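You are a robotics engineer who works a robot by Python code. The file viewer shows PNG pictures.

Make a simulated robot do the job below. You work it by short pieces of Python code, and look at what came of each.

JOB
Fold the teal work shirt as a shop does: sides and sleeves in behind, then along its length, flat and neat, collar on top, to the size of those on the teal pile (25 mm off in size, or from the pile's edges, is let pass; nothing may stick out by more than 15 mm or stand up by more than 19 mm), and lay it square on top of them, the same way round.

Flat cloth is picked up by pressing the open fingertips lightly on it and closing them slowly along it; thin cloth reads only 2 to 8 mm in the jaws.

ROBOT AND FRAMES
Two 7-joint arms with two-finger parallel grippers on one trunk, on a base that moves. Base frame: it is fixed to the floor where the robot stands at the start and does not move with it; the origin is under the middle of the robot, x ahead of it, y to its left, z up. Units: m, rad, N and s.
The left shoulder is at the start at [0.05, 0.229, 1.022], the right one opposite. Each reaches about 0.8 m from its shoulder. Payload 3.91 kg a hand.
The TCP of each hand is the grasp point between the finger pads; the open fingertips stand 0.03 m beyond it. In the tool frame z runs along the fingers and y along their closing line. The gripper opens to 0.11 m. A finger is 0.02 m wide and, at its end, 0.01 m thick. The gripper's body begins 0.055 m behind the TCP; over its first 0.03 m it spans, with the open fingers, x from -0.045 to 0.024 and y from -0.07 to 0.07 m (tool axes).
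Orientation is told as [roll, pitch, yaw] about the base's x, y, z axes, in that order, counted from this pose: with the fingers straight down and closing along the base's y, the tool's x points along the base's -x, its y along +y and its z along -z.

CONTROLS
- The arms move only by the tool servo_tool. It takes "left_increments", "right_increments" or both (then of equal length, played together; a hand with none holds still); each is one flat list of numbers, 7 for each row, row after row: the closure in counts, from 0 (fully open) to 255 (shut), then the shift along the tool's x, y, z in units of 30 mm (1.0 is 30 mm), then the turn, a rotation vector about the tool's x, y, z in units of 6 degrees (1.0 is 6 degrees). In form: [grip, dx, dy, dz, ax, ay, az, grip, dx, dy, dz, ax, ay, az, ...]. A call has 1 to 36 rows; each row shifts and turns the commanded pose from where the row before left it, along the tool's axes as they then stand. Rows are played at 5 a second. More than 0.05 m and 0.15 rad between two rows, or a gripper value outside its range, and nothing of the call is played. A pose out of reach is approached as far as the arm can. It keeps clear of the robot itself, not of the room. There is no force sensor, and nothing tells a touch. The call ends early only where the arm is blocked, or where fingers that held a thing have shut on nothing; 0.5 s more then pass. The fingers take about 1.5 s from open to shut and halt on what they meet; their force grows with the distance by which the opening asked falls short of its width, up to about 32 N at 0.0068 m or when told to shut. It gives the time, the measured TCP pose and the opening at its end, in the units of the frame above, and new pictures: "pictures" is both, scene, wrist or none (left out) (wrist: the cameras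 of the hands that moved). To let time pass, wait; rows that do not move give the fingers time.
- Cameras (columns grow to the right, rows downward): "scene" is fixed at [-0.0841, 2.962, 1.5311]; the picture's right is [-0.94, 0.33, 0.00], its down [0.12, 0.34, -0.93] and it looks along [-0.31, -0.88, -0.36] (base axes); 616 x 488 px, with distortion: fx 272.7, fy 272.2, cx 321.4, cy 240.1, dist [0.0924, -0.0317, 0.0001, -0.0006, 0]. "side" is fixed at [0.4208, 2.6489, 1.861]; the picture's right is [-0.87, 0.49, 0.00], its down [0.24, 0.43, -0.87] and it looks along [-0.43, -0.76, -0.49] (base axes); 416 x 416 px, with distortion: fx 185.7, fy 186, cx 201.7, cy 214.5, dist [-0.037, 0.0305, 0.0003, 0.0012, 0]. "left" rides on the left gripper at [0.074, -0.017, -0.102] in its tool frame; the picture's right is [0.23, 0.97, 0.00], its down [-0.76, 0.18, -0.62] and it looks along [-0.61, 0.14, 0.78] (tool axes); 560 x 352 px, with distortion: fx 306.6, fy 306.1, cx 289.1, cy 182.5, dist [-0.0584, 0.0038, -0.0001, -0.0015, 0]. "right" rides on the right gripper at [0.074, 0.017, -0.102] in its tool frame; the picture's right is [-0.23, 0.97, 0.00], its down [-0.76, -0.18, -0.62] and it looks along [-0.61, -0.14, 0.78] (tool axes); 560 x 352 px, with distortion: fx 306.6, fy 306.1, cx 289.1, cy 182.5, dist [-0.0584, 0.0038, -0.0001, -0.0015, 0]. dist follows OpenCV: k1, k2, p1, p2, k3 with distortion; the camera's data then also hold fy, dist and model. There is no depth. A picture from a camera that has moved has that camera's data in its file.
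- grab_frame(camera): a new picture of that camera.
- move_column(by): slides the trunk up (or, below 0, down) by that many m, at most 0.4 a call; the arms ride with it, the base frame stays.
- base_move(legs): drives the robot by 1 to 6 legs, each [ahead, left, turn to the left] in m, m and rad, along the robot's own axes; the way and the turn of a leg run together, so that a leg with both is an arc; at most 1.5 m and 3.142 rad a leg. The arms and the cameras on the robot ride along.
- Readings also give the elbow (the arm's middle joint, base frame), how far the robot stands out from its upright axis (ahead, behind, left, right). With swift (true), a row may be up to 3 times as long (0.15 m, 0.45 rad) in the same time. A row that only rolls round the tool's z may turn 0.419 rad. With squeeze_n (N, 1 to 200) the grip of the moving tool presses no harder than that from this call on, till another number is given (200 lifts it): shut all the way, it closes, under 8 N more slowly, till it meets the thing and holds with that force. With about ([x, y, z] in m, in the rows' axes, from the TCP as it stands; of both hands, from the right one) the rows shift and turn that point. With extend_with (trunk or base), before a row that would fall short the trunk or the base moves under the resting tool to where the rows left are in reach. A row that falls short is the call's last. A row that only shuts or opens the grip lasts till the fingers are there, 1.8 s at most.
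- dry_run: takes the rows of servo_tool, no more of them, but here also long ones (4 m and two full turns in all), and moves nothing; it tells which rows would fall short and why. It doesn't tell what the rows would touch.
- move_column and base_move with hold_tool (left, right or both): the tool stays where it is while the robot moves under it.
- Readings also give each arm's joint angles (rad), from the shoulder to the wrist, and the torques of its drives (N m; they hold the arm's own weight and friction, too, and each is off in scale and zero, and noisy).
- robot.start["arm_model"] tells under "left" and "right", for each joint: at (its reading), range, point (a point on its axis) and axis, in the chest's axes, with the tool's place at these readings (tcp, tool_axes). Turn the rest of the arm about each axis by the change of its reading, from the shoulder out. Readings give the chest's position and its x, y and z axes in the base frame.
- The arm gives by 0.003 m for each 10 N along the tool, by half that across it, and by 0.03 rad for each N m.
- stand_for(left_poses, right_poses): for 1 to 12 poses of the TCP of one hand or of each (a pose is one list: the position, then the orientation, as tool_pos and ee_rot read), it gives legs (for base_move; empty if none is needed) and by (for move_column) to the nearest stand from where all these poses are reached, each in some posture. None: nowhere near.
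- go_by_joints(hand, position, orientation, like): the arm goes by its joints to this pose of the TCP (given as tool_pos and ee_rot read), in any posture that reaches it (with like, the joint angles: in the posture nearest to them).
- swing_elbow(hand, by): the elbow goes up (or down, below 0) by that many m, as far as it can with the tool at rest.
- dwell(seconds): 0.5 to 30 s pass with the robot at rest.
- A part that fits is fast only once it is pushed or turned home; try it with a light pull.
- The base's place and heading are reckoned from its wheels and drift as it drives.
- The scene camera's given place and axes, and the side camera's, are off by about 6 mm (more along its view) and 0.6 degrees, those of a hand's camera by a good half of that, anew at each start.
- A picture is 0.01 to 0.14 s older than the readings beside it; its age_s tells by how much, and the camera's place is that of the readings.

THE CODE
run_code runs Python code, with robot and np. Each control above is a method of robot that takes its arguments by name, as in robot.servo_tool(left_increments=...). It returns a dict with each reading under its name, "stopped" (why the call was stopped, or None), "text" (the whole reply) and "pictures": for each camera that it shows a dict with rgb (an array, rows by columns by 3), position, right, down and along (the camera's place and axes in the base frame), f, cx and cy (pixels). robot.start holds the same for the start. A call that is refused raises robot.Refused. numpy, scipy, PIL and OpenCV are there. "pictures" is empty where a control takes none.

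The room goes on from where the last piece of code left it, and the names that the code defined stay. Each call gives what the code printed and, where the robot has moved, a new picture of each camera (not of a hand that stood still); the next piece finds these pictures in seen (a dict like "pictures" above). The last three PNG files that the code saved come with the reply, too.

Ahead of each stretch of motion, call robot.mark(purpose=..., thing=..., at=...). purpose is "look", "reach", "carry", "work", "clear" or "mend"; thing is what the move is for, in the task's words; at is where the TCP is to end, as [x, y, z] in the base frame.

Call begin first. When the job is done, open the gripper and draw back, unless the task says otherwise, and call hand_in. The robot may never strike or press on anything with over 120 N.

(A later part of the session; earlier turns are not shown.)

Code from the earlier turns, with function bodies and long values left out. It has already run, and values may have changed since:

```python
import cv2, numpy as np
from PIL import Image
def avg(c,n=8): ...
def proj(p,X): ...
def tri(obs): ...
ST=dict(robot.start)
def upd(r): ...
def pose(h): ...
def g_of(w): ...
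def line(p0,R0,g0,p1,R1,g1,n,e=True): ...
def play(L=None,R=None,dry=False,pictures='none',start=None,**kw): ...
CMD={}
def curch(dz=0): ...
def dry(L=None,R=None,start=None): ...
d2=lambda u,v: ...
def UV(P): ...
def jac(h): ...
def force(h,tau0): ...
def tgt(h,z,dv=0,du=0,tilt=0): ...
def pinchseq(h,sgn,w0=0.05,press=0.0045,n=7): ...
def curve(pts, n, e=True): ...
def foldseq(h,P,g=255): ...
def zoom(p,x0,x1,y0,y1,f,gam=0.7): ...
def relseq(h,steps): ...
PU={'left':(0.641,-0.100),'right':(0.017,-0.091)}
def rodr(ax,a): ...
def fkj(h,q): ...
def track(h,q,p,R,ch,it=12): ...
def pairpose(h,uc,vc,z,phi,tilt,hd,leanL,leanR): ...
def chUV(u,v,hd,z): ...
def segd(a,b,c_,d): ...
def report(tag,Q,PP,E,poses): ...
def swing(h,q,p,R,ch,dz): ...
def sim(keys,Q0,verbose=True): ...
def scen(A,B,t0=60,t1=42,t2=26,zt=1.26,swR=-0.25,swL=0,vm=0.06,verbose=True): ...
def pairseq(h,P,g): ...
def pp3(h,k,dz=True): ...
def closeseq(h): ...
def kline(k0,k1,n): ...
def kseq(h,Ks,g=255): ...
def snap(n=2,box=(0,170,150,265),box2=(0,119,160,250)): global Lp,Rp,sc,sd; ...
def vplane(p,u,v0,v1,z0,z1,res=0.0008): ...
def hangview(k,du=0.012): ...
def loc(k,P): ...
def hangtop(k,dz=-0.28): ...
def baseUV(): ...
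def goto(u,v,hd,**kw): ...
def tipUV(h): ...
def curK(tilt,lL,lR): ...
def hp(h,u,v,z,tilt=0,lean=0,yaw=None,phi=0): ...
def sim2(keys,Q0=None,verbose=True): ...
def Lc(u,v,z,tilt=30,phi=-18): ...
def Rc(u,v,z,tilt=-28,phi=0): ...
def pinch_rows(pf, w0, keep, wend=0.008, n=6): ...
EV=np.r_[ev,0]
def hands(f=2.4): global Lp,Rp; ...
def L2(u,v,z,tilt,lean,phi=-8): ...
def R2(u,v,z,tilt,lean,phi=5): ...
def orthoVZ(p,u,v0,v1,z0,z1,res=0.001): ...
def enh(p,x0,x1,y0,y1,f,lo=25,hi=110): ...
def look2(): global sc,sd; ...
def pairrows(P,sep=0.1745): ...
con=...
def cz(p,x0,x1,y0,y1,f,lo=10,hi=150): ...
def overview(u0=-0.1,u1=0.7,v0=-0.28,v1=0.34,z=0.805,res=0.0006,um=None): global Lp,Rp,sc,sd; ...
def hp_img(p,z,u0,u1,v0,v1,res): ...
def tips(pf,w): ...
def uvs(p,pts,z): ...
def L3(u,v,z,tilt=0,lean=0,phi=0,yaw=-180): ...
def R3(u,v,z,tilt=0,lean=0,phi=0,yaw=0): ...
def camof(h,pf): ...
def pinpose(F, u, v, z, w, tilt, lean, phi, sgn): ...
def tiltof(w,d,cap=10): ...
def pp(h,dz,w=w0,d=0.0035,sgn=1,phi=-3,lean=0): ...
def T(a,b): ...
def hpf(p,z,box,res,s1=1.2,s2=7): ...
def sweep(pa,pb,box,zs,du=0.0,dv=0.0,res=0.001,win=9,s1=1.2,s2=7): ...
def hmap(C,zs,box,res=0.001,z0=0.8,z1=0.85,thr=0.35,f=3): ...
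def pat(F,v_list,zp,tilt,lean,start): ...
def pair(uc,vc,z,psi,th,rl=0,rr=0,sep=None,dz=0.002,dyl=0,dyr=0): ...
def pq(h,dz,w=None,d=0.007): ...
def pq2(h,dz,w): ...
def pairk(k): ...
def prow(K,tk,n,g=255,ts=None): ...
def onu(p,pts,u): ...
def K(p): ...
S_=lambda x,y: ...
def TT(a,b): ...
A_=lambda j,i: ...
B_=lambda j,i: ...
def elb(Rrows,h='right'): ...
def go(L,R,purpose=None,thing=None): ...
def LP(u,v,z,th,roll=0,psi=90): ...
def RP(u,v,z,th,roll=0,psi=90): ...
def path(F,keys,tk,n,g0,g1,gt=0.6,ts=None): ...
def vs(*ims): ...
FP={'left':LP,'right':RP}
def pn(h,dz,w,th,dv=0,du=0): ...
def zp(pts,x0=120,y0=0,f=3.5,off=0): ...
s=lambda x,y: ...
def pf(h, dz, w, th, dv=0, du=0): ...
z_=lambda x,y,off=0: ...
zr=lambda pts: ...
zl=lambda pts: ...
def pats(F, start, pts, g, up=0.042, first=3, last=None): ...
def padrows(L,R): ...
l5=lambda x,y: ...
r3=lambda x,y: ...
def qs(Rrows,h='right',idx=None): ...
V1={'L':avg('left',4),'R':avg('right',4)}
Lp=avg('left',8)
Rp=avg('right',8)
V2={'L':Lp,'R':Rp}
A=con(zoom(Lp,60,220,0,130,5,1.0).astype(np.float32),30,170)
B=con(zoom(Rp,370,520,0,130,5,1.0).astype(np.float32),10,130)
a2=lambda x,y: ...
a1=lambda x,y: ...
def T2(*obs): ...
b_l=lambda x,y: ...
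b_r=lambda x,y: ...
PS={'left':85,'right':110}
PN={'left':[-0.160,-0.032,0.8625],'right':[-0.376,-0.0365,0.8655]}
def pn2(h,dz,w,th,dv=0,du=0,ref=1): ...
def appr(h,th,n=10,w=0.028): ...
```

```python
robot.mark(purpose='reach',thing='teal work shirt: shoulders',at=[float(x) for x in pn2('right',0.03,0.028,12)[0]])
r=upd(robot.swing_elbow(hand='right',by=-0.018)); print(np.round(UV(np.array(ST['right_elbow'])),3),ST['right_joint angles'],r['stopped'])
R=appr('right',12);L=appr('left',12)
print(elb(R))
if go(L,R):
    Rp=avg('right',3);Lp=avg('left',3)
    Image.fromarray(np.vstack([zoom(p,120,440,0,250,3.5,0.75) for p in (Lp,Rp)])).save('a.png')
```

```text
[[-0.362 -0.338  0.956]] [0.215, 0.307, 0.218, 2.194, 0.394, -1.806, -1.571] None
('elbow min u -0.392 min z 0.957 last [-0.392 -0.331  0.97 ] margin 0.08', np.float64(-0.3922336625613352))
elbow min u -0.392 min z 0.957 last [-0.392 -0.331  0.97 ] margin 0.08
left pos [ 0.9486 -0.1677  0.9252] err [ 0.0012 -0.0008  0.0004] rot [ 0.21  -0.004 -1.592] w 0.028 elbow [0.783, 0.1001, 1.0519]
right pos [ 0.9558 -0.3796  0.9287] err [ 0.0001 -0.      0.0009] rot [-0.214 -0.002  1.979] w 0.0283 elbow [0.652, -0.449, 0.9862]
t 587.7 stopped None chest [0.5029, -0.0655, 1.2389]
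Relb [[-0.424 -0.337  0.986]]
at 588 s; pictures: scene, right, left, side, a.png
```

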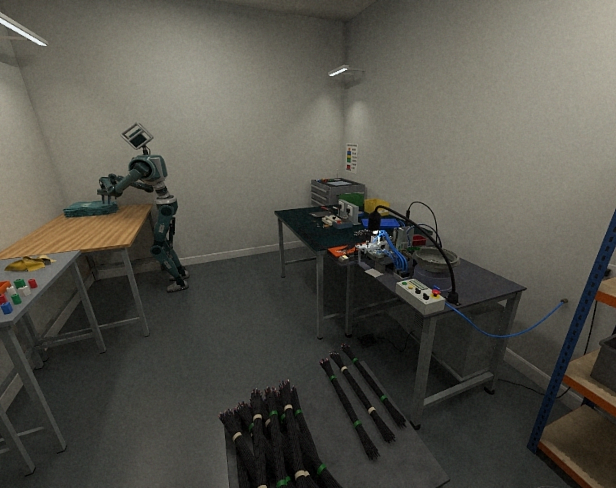

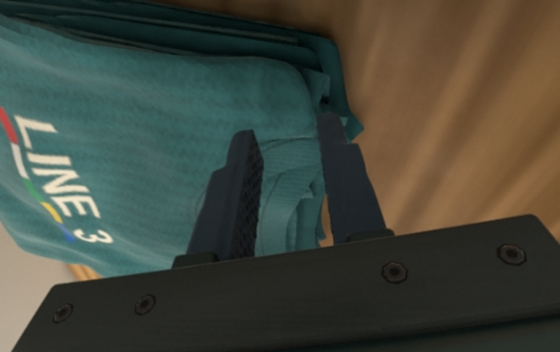

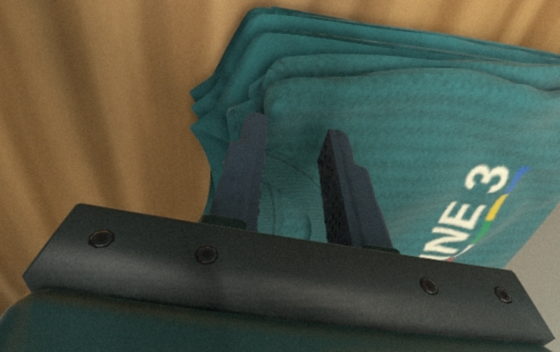

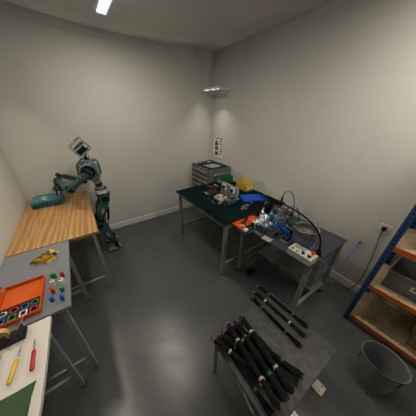

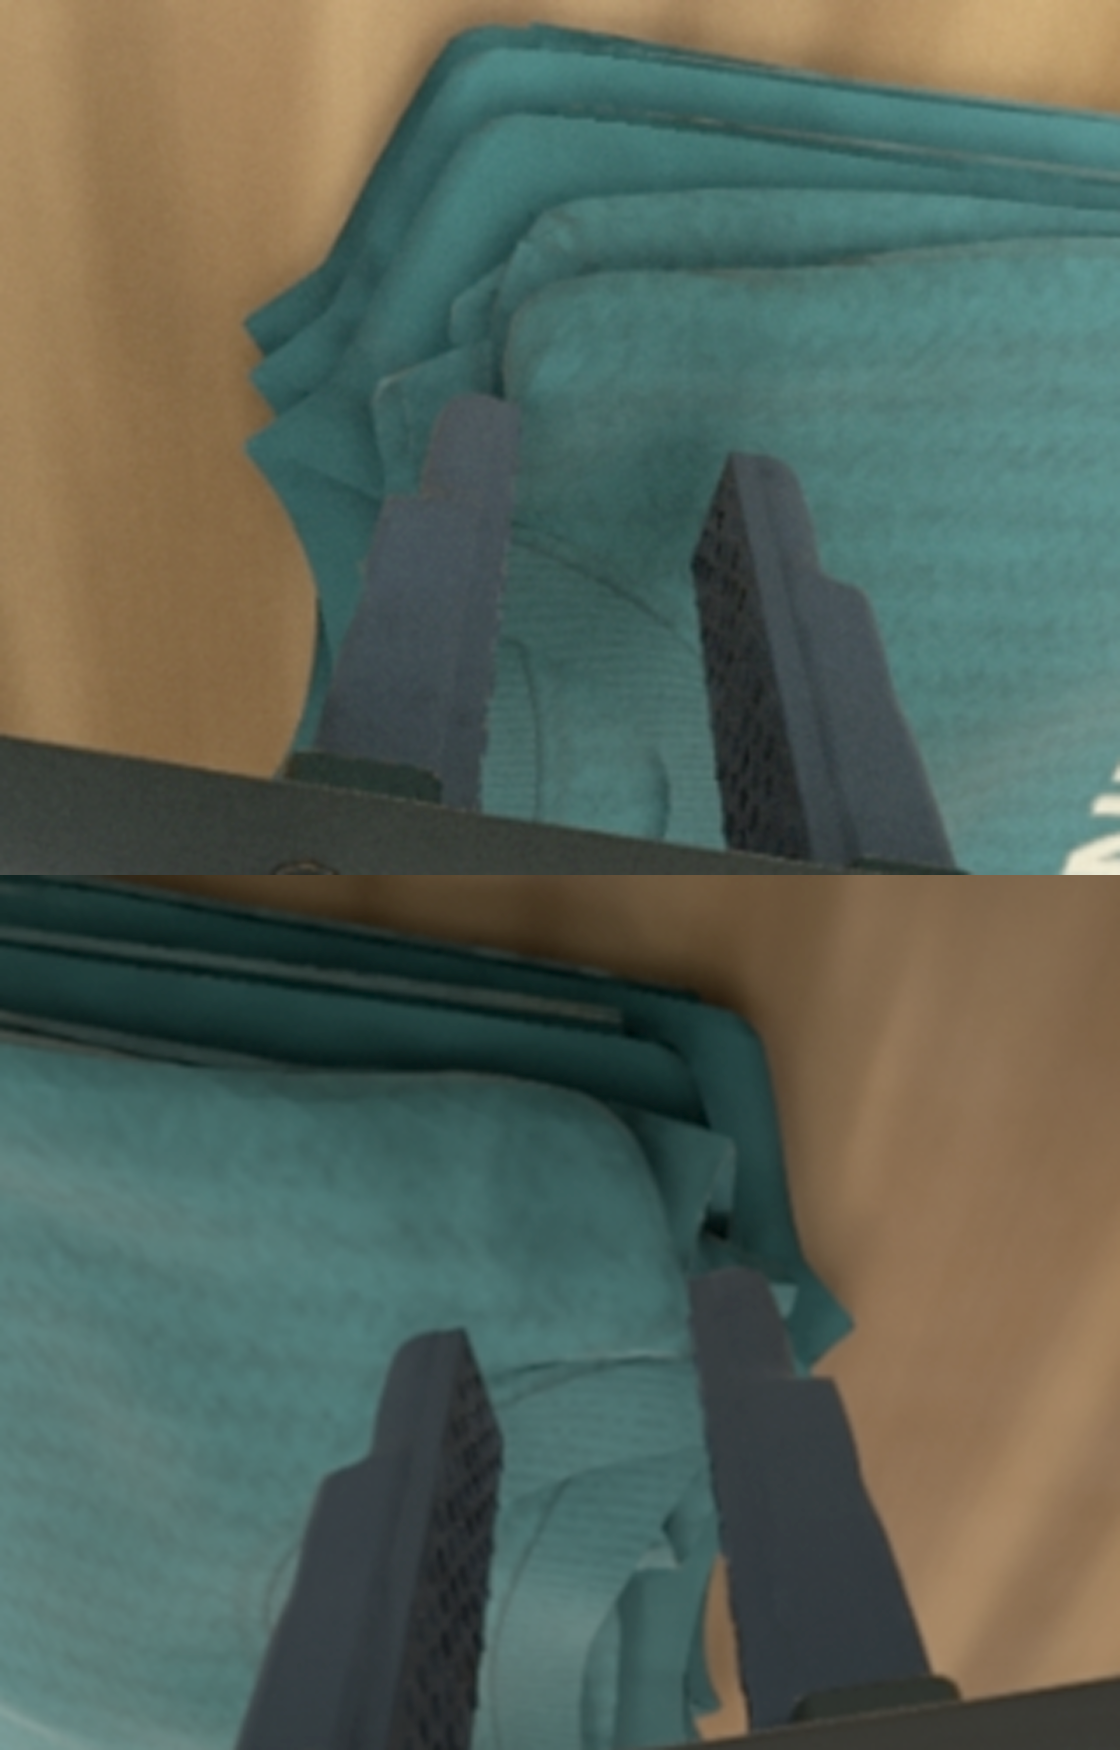

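```python
def foot(h,P,p,Rr,w,f=5,box=(200,380,30,190),dzs=(0,0.012)):
    im=con(zoom(P,*box,f,1.0).astype(np.float32),10,150).copy()
    for dz,col in zip(dzs,((255,0,0),(255,255,0))):
        for s_ in (1,-1):
            pts=np.array([p+Rr@np.array([x,s_*y,0.03])+[0,0,dz] for x,y in [(-.01,w/2),(.01,w/2),(.01,w/2+.01),(-.01,w/2+.01)]])
            q=(proj(P,pts)-[box[0],box[2]]+0.5)*f
            cv2.polylines(im,[np.int32(q)],True,col,1,cv2.LINE_AA)
    return im
Image.fromarray(np.vstack([foot(h,P,*pn2(h,0.001,0.028,12),0.028) for h,P in (('left',Lp),('right',Rp))])).save('a.png')
```

```text
at 588 s; pictures: a.png
```

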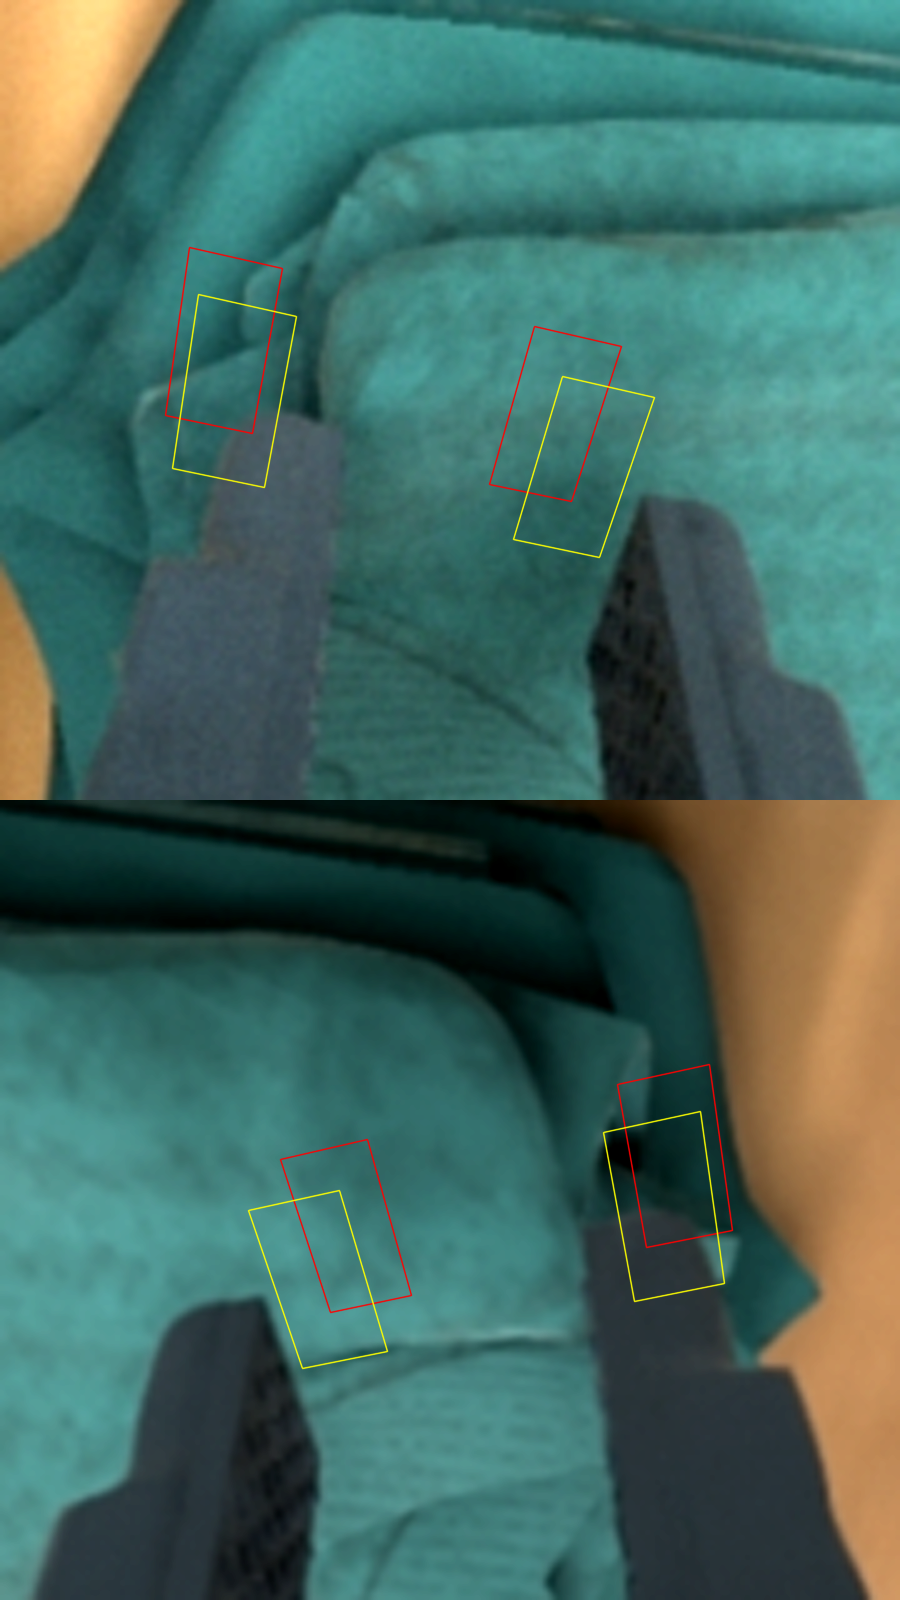

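```python
def go(L,R,purpose=None,thing=None,lim=-0.415):
    d=dry(L,R,start=CMD); ok=d.startswith('every')
    if R is not None:
        t,mu=elb(R); print(t); ok=ok and mu>lim
    if not ok: print('NOT PLAYED',d); return False
    if purpose: robot.mark(purpose=purpose,thing=thing,at=[float(x) for x in (L if L is not None else R)[-1][0]])
    r=play(L,R,start=CMD)
    if r['stopped']:
        for h in PU: CMD[h]=pose(h)
    print('Relb',np.round(UV(np.array(ST['right_elbow'])),3)); return not r['stopped']
PN={'left':[-0.158,-0.0325,0.8625],'right':[-0.375,-0.0338,0.8655]}
tau0={h:np.array(ST[h+'_joint torques']) for h in ('left','right')}
rows={h:[(*pn2(h,dz,0.028,12),g_of(0.028)) for dz in (0.024,0.016,0.009,0.004,0.0,0.0)] for h in ('left','right')}
go(rows['left'],rows['right'],'reach','teal work shirt: shoulders',lim=-0.428)
Rp=avg('right',3);Lp=avg('left',3)
Image.fromarray(np.vstack([con(zoom(p,200,380,30,190,5,1.0).astype(np.float32),10,150) for p in (Lp,Rp)])).save('a.png')
print(force('left',tau0['left']),force('right',tau0['right']),ST['right_joint angles'])
```

```text
elbow min u -0.422 min z 0.981 last [-0.419 -0.345  0.981] margin 0.17
left pos [ 0.9478 -0.1656  0.8966] err [ 0.001  -0.0007  0.0018] rot [ 0.213 -0.004 -1.592] w 0.0278 elbow [0.7759, 0.103, 1.0419]
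right pos [ 0.9588 -0.3784  0.8989] err [ 0.0005 -0.      0.0011] rot [-0.216 -0.002  1.979] w 0.0283 elbow [0.6431, -0.458, 0.989]
t 589.1 stopped None chest [0.5025, -0.0653, 1.2392]
Relb [[-0.432 -0.346  0.989]]
[0.2762 1.2727 3.9162] [1.3513 0.6555 0.8405] [0.216, 0.581, -0.087, 1.824, 0.668, -1.733, -1.707]
at 589 s; pictures: scene, right, left, side, a.png
```

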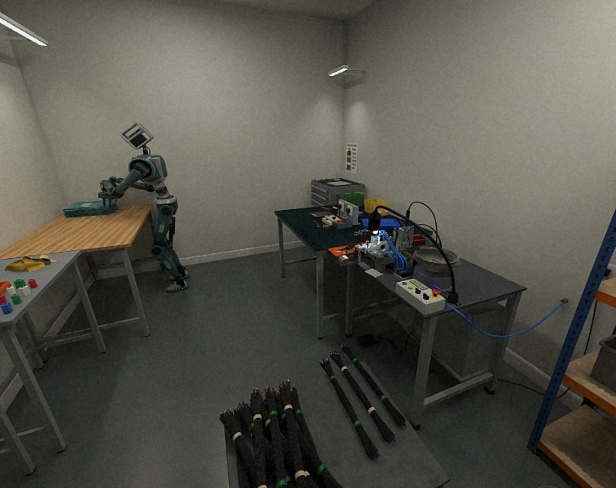

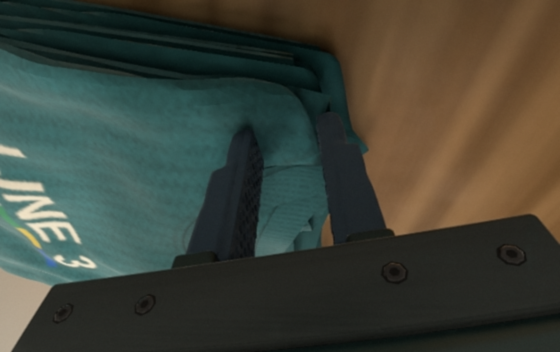

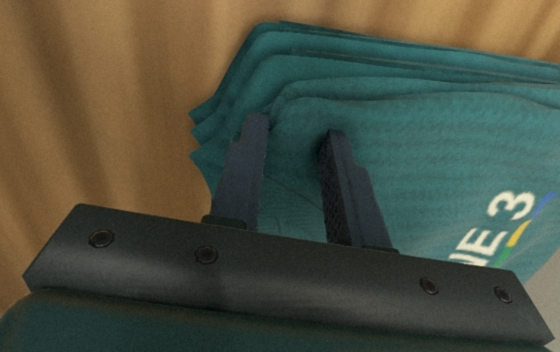

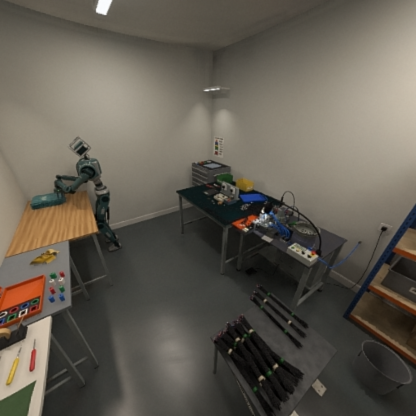

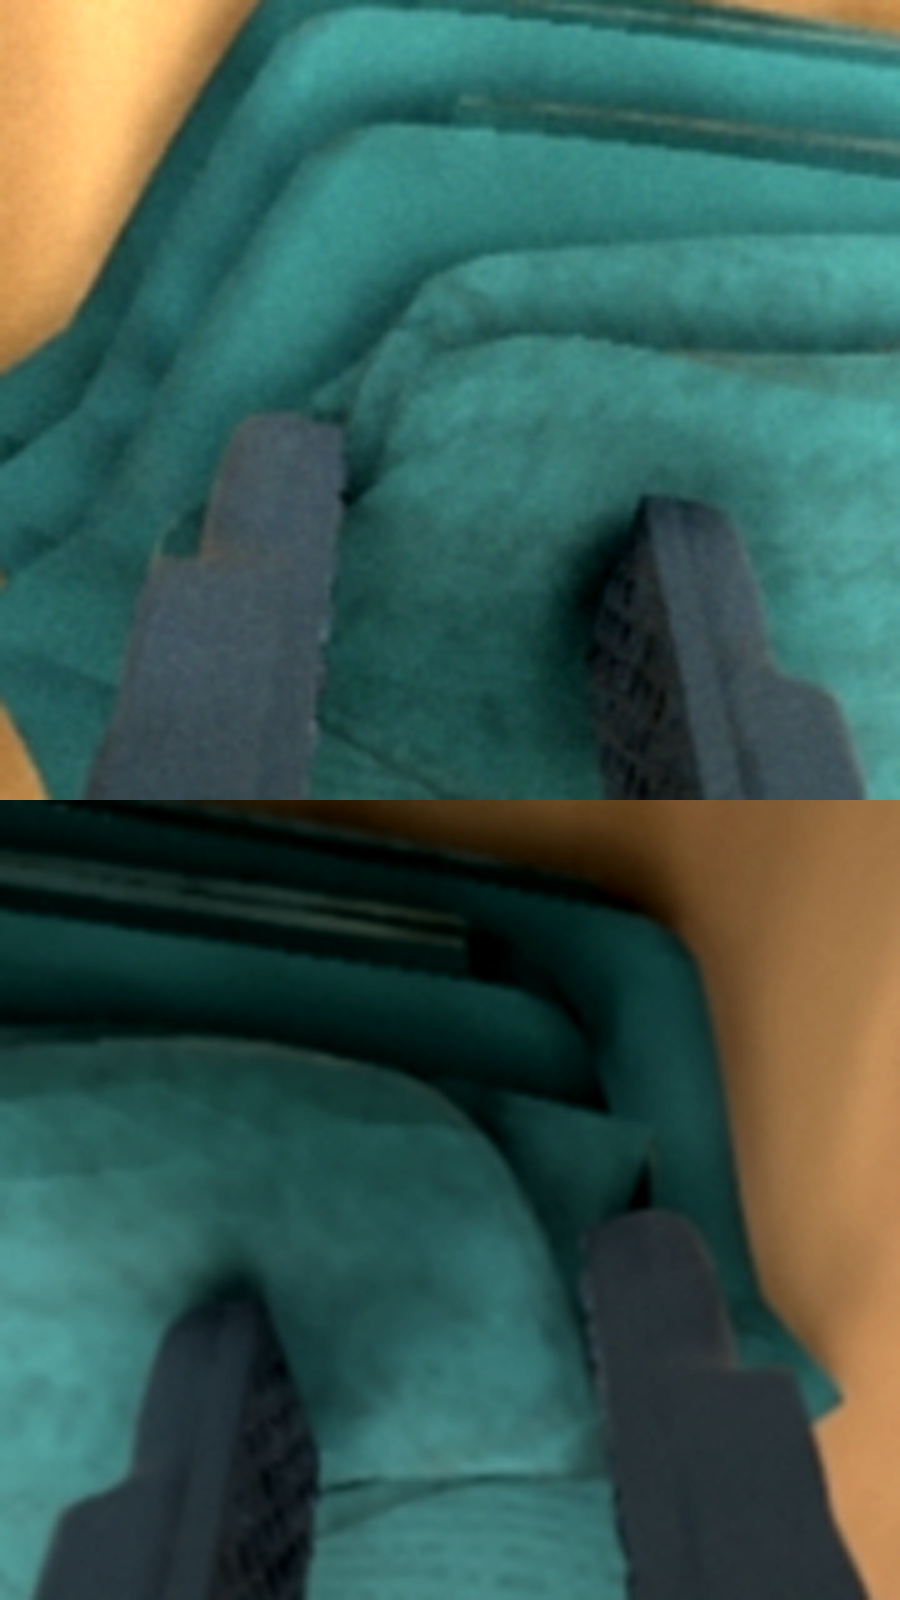

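```python
robot.mark(purpose='work',thing='teal work shirt: pinch the shoulders',at=[float(x) for x in pn2('right',0,0.003,12)[0]])
r=upd(robot.swing_elbow(hand='right',by=-0.022)); print(np.round(UV(np.array(ST['right_elbow'])),3),ST['right_joint angles'],r['stopped'])
ws=np.linspace(0.028,0.005,7)[1:]
L=[(*pn2('left',0.0012,w,12),g_of(w)) for w in ws]+[(*pn2('left',0.0015,0.003,12),255)]*2
R=[(*pn2('right',0.0,w,12+(i+1)*0.5),g_of(w)) for i,w in enumerate(ws)]+[(*pn2('right',0.001,0.003,15),255)]*2
go(L,R,lim=-0.425)
Rp=avg('right',3);Lp=avg('left',3)
Image.fromarray(np.vstack([con(zoom(p,200,380,30,190,5,1.0).astype(np.float32),10,150) for p in (Lp,Rp)])).save('a.png')
print(force('left',tau0['left']),force('right',tau0['right']),ST['right_joint angles'])
```

```text
[[-0.399 -0.342  0.97 ]] [0.211, 0.449, 0.023, 1.824, 0.548, -1.81, -1.82] None
elbow min u -0.401 min z 0.966 last [-0.401 -0.365  0.966] margin 0.20
left pos [ 0.9357 -0.1647  0.8946] err [ 0.0011 -0.0001  0.0009] rot [ 0.216 -0.007 -1.594] w 0.0 elbow [0.7721, 0.108, 1.0361]
right pos [ 0.9467 -0.3835  0.8973] err [0.001  0.0004 0.0014] rot [-0.268  0.002  1.981] w 0.0032 elbow [0.6241, -0.424, 0.9649]
t 591.7 stopped None chest [0.503, -0.0651, 1.2394]
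Relb [[-0.397 -0.363  0.965]]
[1.1259 0.5228 2.2417] [5.6125 1.0366 1.5937] [0.133, 0.442, 0.084, 1.887, 0.555, -1.765, -1.848]
at 594 s; pictures: scene, right, left, side, a.png
```

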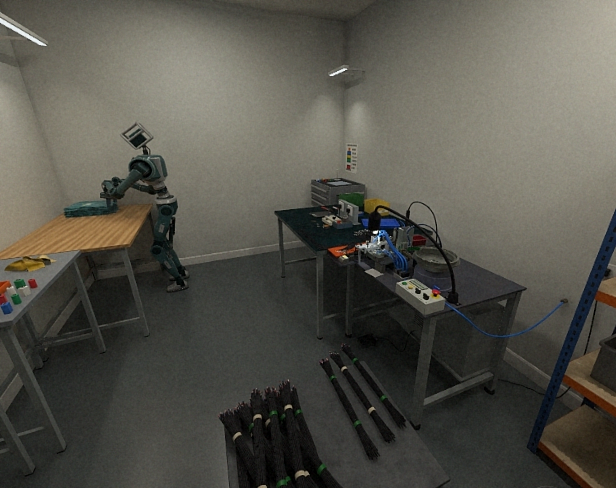

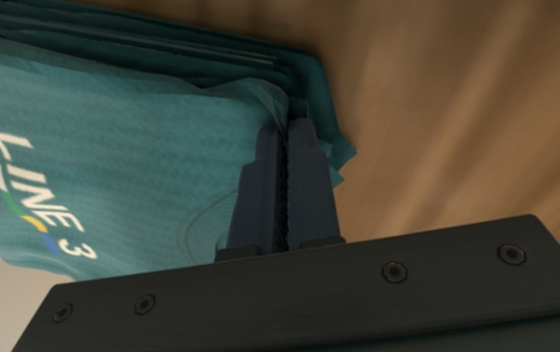

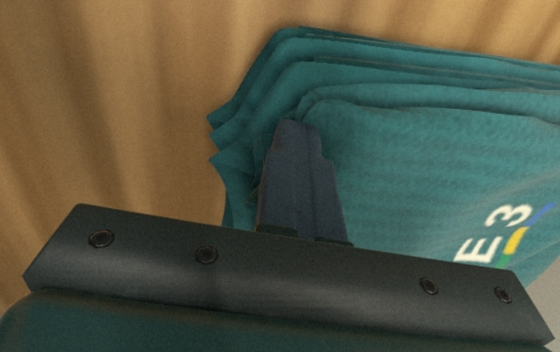

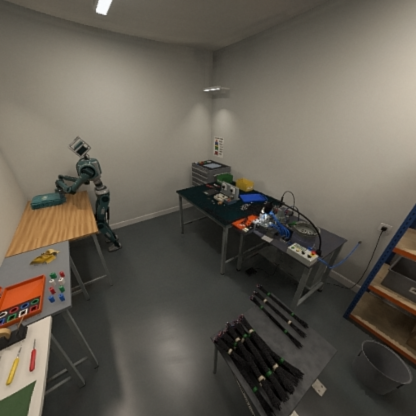

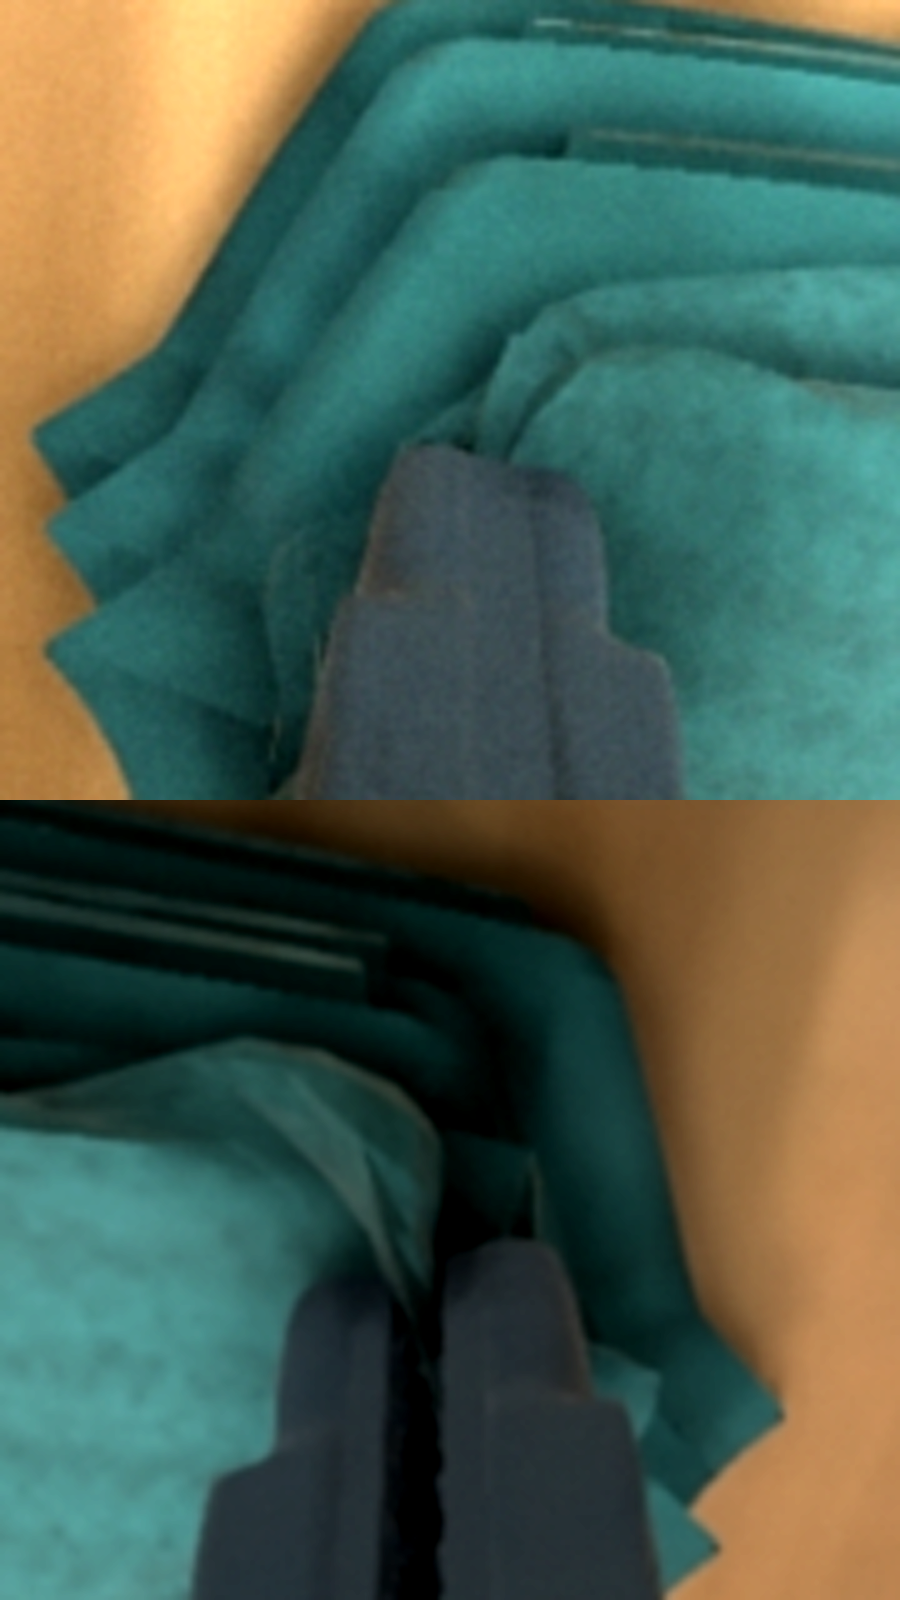

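```python
PN['left']=[-0.156,-0.0365,0.8625]
L=[(*pn2('left',0.007,0.003,12,dv=0.004,du=-0.002),g_of(0.006)),(*pn2('left',0.013,0.012,12,dv=0.002,du=-0.001),g_of(0.014)),(*pn2('left',0.016,0.022,12),g_of(0.024)),(*pn2('left',0.016,0.03,12),g_of(0.03)),(*pn2('left',0.016,0.03,12),g_of(0.03))]
go(L,None,'mend','teal work shirt: left shoulder')
Rp=avg('right',3);Lp=avg('left',3);sc=avg('scene',6)
Image.fromarray(foot('left',Lp,*pn2('left',0.001,0.03,12),0.03,dzs=(0,0.015))).save('a.png')
Image.fromarray(np.vstack([zoom(p,0,560,0,290,2.4,0.8) for p in (Lp,Rp)])).save('b.png')
Image.fromarray(cz(sc,45,125,175,222,15,10,130)).save('c.png')
```

```text
left pos [ 0.9443 -0.1635  0.912 ] err [ 0.0006 -0.0003  0.001 ] rot [ 0.208 -0.005 -1.594] w 0.0298 elbow [0.778, 0.1061, 1.0449]
t 595.5 stopped None chest [0.503, -0.0652, 1.2394]
Relb [[-0.397 -0.363  0.965]]
at 597 s; pictures: scene, left, side, a.png, b.png, c.png
```

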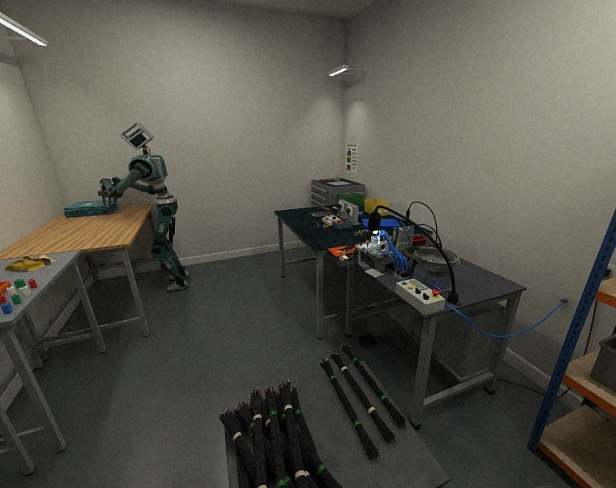

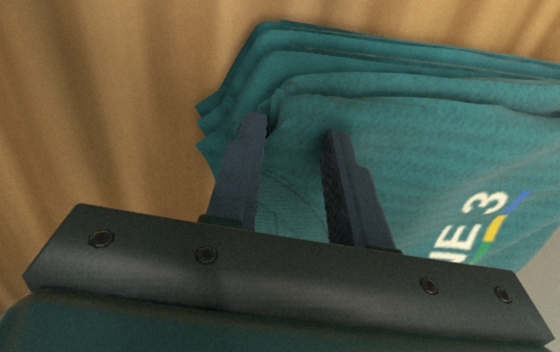

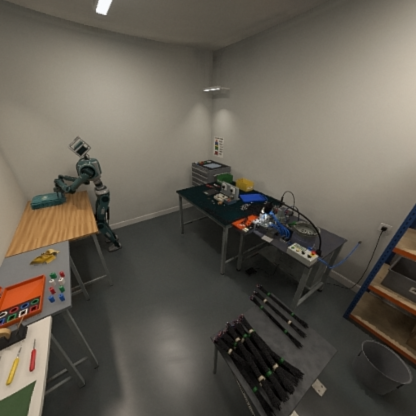

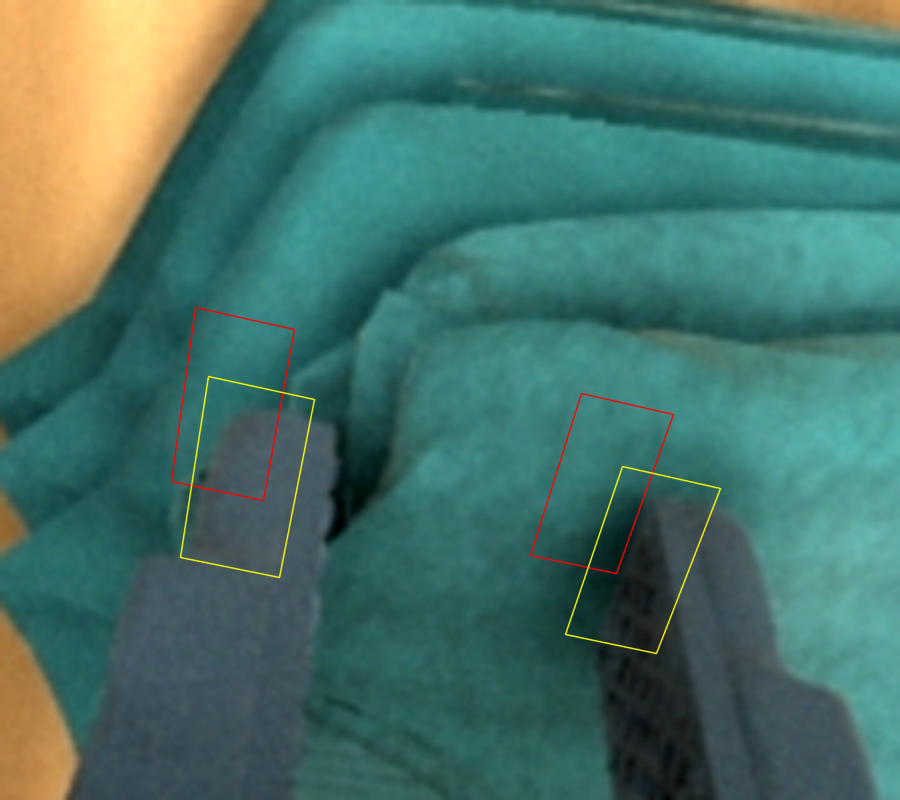

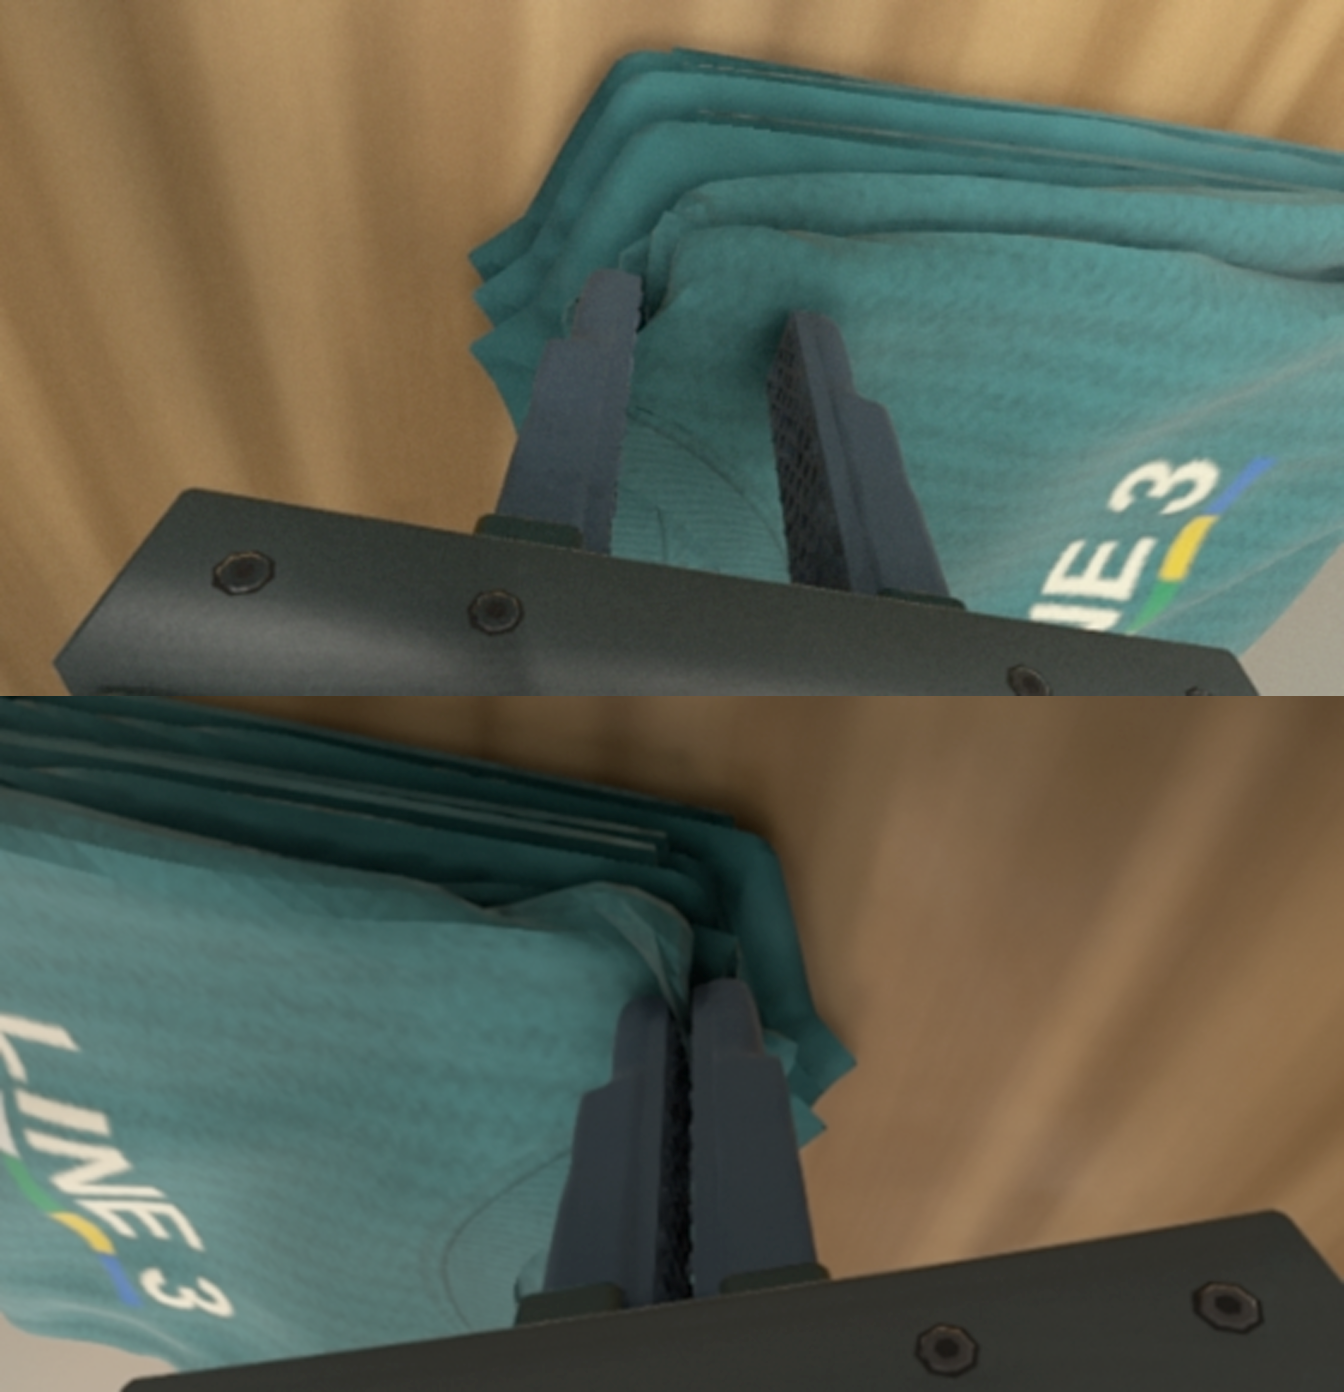

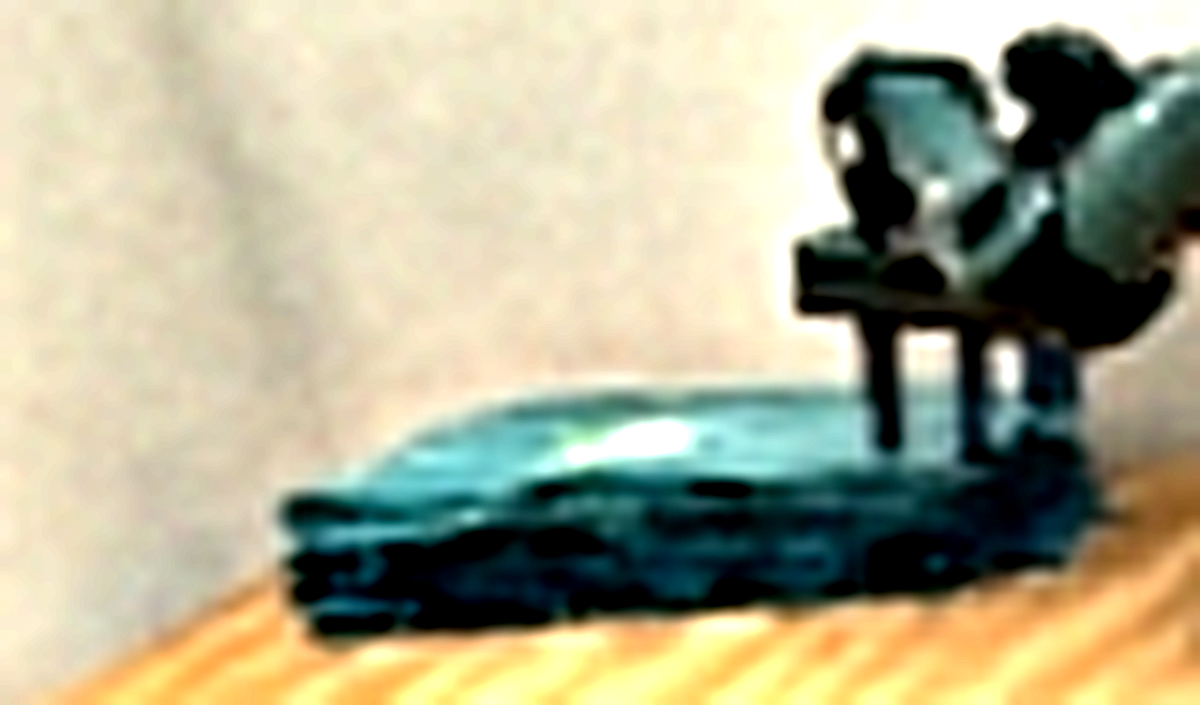

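```python
f5=lambda x,y:((x+0.5)/5-0.5+200,(y+0.5)/5-0.5+30)
for z in (0.874,0.882): print('face',z,uvs(Lp,[f5(*p) for p in [(560,322),(428,338),(400,420),(385,490),(330,540),(310,700)]],z))
for z in (0.864,0.87): print('hem',z,uvs(Lp,[f5(*p) for p in [(470,235),(385,295),(355,345),(348,480),(295,380),(175,490)]],z))
p,Rr=pose('left')
c=[p+Rr@np.array([x,-0.015,0.03]) for x in (0.01,-0.01)]+[p+Rr@np.array([x,0.015,0.03]) for x in (0.01,-0.01)]
print(np.round(UV(np.array(c)),4)); print((proj(Lp,np.array(c))-[200,30]+0.5)*5)
print('blue',TT(z_(1268,460),z_(133,1305,696)),'y/g',TT(z_(1173,582),z_(62,1213,696)))
```

```text
face 0.874 [[-0.139, -0.012], [-0.141, -0.024], [-0.15, -0.026], [-0.158, -0.027], [-0.164, -0.032], [-0.185, -0.032]]
face 0.882 [[-0.136, -0.015], [-0.138, -0.027], [-0.146, -0.028], [-0.154, -0.029], [-0.159, -0.033], [-0.179, -0.033]]
hem 0.864 [[-0.135, -0.019], [-0.142, -0.027], [-0.147, -0.029], [-0.163, -0.028], [-0.151, -0.035], [-0.165, -0.047]]
hem 0.87 [[-0.133, -0.021], [-0.139, -0.028], [-0.144, -0.031], [-0.16, -0.03], [-0.148, -0.036], [-0.161, -0.047]]
[[-0.1466 -0.0351  0.8795]
 [-0.1665 -0.0368  0.8796]
 [-0.149  -0.0059  0.8857]
 [-0.169  -0.0076  0.8858]]
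[[321.0647 409.8149]
 [285.6932 587.8859]
 [629.5354 475.9913]
 [572.129  644.3681]]
blue ([-0.1989, 0.1706, 0.8882], [3.9, 2.6, 3.5, -1.8]) y/g ([-0.2561, 0.1703, 0.8898], [2.6, 2.1, 3.4, -1.5])
at 597 s; pictures: none, as the robot has not moved
```

```python
PN['left']=[-0.1665,-0.040,0.8625]; PS['left']=63
p1,R1=pn2('left',0.025,0.028,12)
L=line(*CMD['left'],g_of(0.03),p1,R1,g_of(0.028),5); L[0]=(L[0][0]+np.array([0,0,0.005]),L[0][1],L[0][2]); L[1]=(L[1][0]+np.array([0,0,0.005]),L[1][1],L[1][2])
go(L,None)
Lp=avg('left',3)
Image.fromarray(foot('left',Lp,*pn2('left',0.001,0.028,12),0.028,dzs=(0,0.018))).save('a.png')
```

```text
left pos [ 0.94   -0.1773  0.9206] err [ 0.0008 -0.0007  0.0008] rot [ 0.209 -0.002 -1.981] w 0.0298 elbow [0.787, 0.111, 1.0538]
t 598.2 stopped None chest [0.5029, -0.0651, 1.2394]
Relb [[-0.397 -0.363  0.965]]
at 600 s; pictures: scene, left, side, a.png
```

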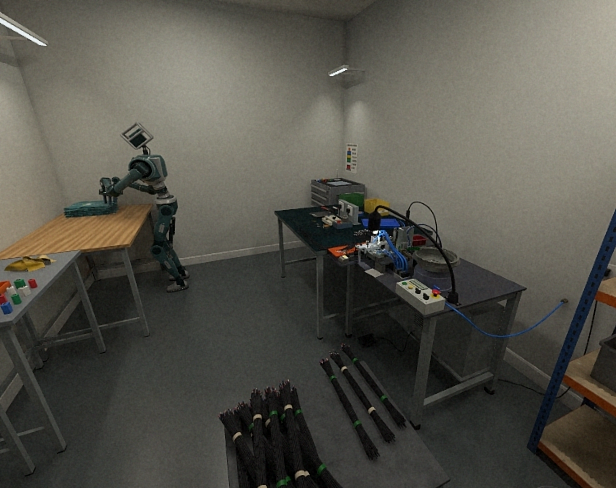

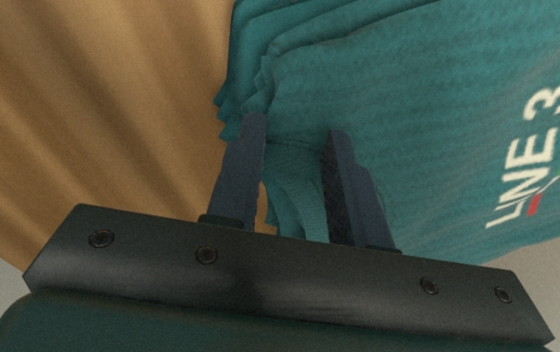

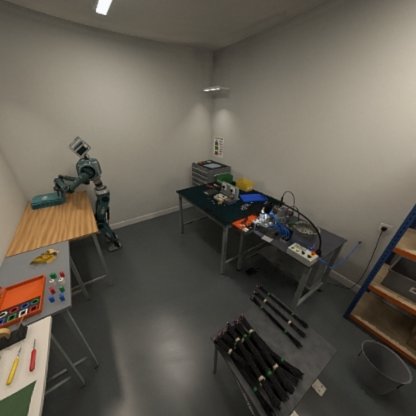

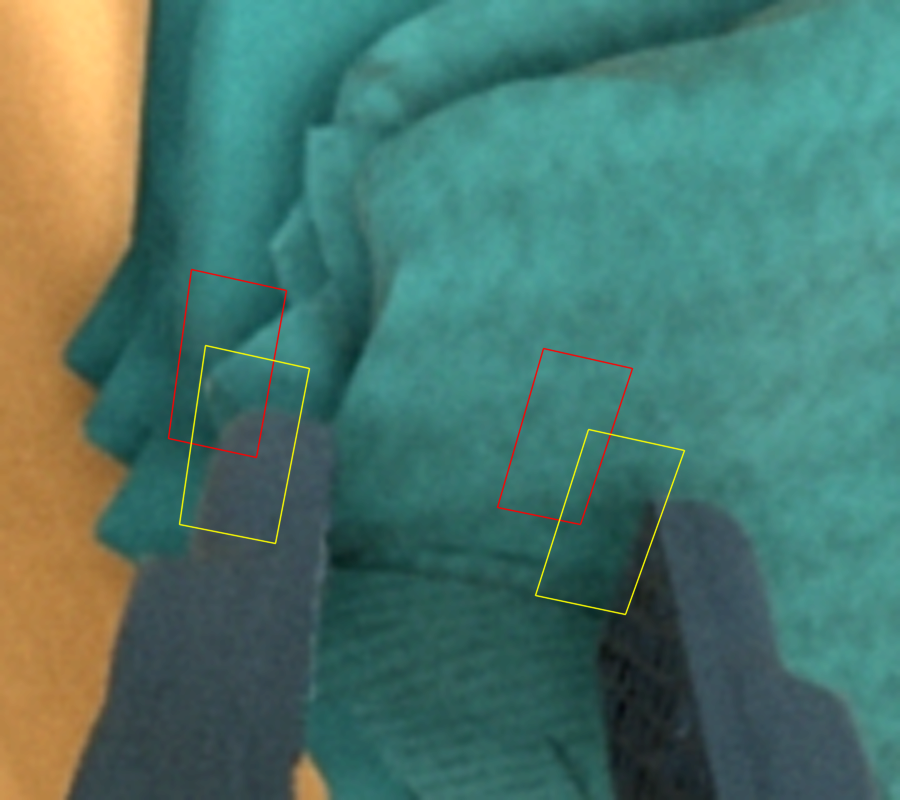

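```python
PN['left']=[-0.1650,-0.0428,0.8625]
L=[(*pn2('left',dz,0.03,12),g_of(0.03)) for dz in (0.022,0.015,0.008,0.003,0.0,0.0)]
go(L,None)
Lp=avg('left',3)
Image.fromarray(con(zoom(Lp,200,380,30,190,5,1.0).astype(np.float32),10,150)).save('a.png')
print(force('left',tau0['left']))
```

```text
left pos [ 0.9384 -0.1767  0.8958] err [ 0.0012 -0.001   0.0008] rot [ 0.21  -0.004 -1.977] w 0.0298 elbow [0.781, 0.112, 1.0459]
t 605.5 stopped None chest [0.5029, -0.0651, 1.2394]
Relb [[-0.397 -0.363  0.965]]
[-0.721   1.8985  1.5029]
at 606 s; pictures: scene, left, side, a.png
```

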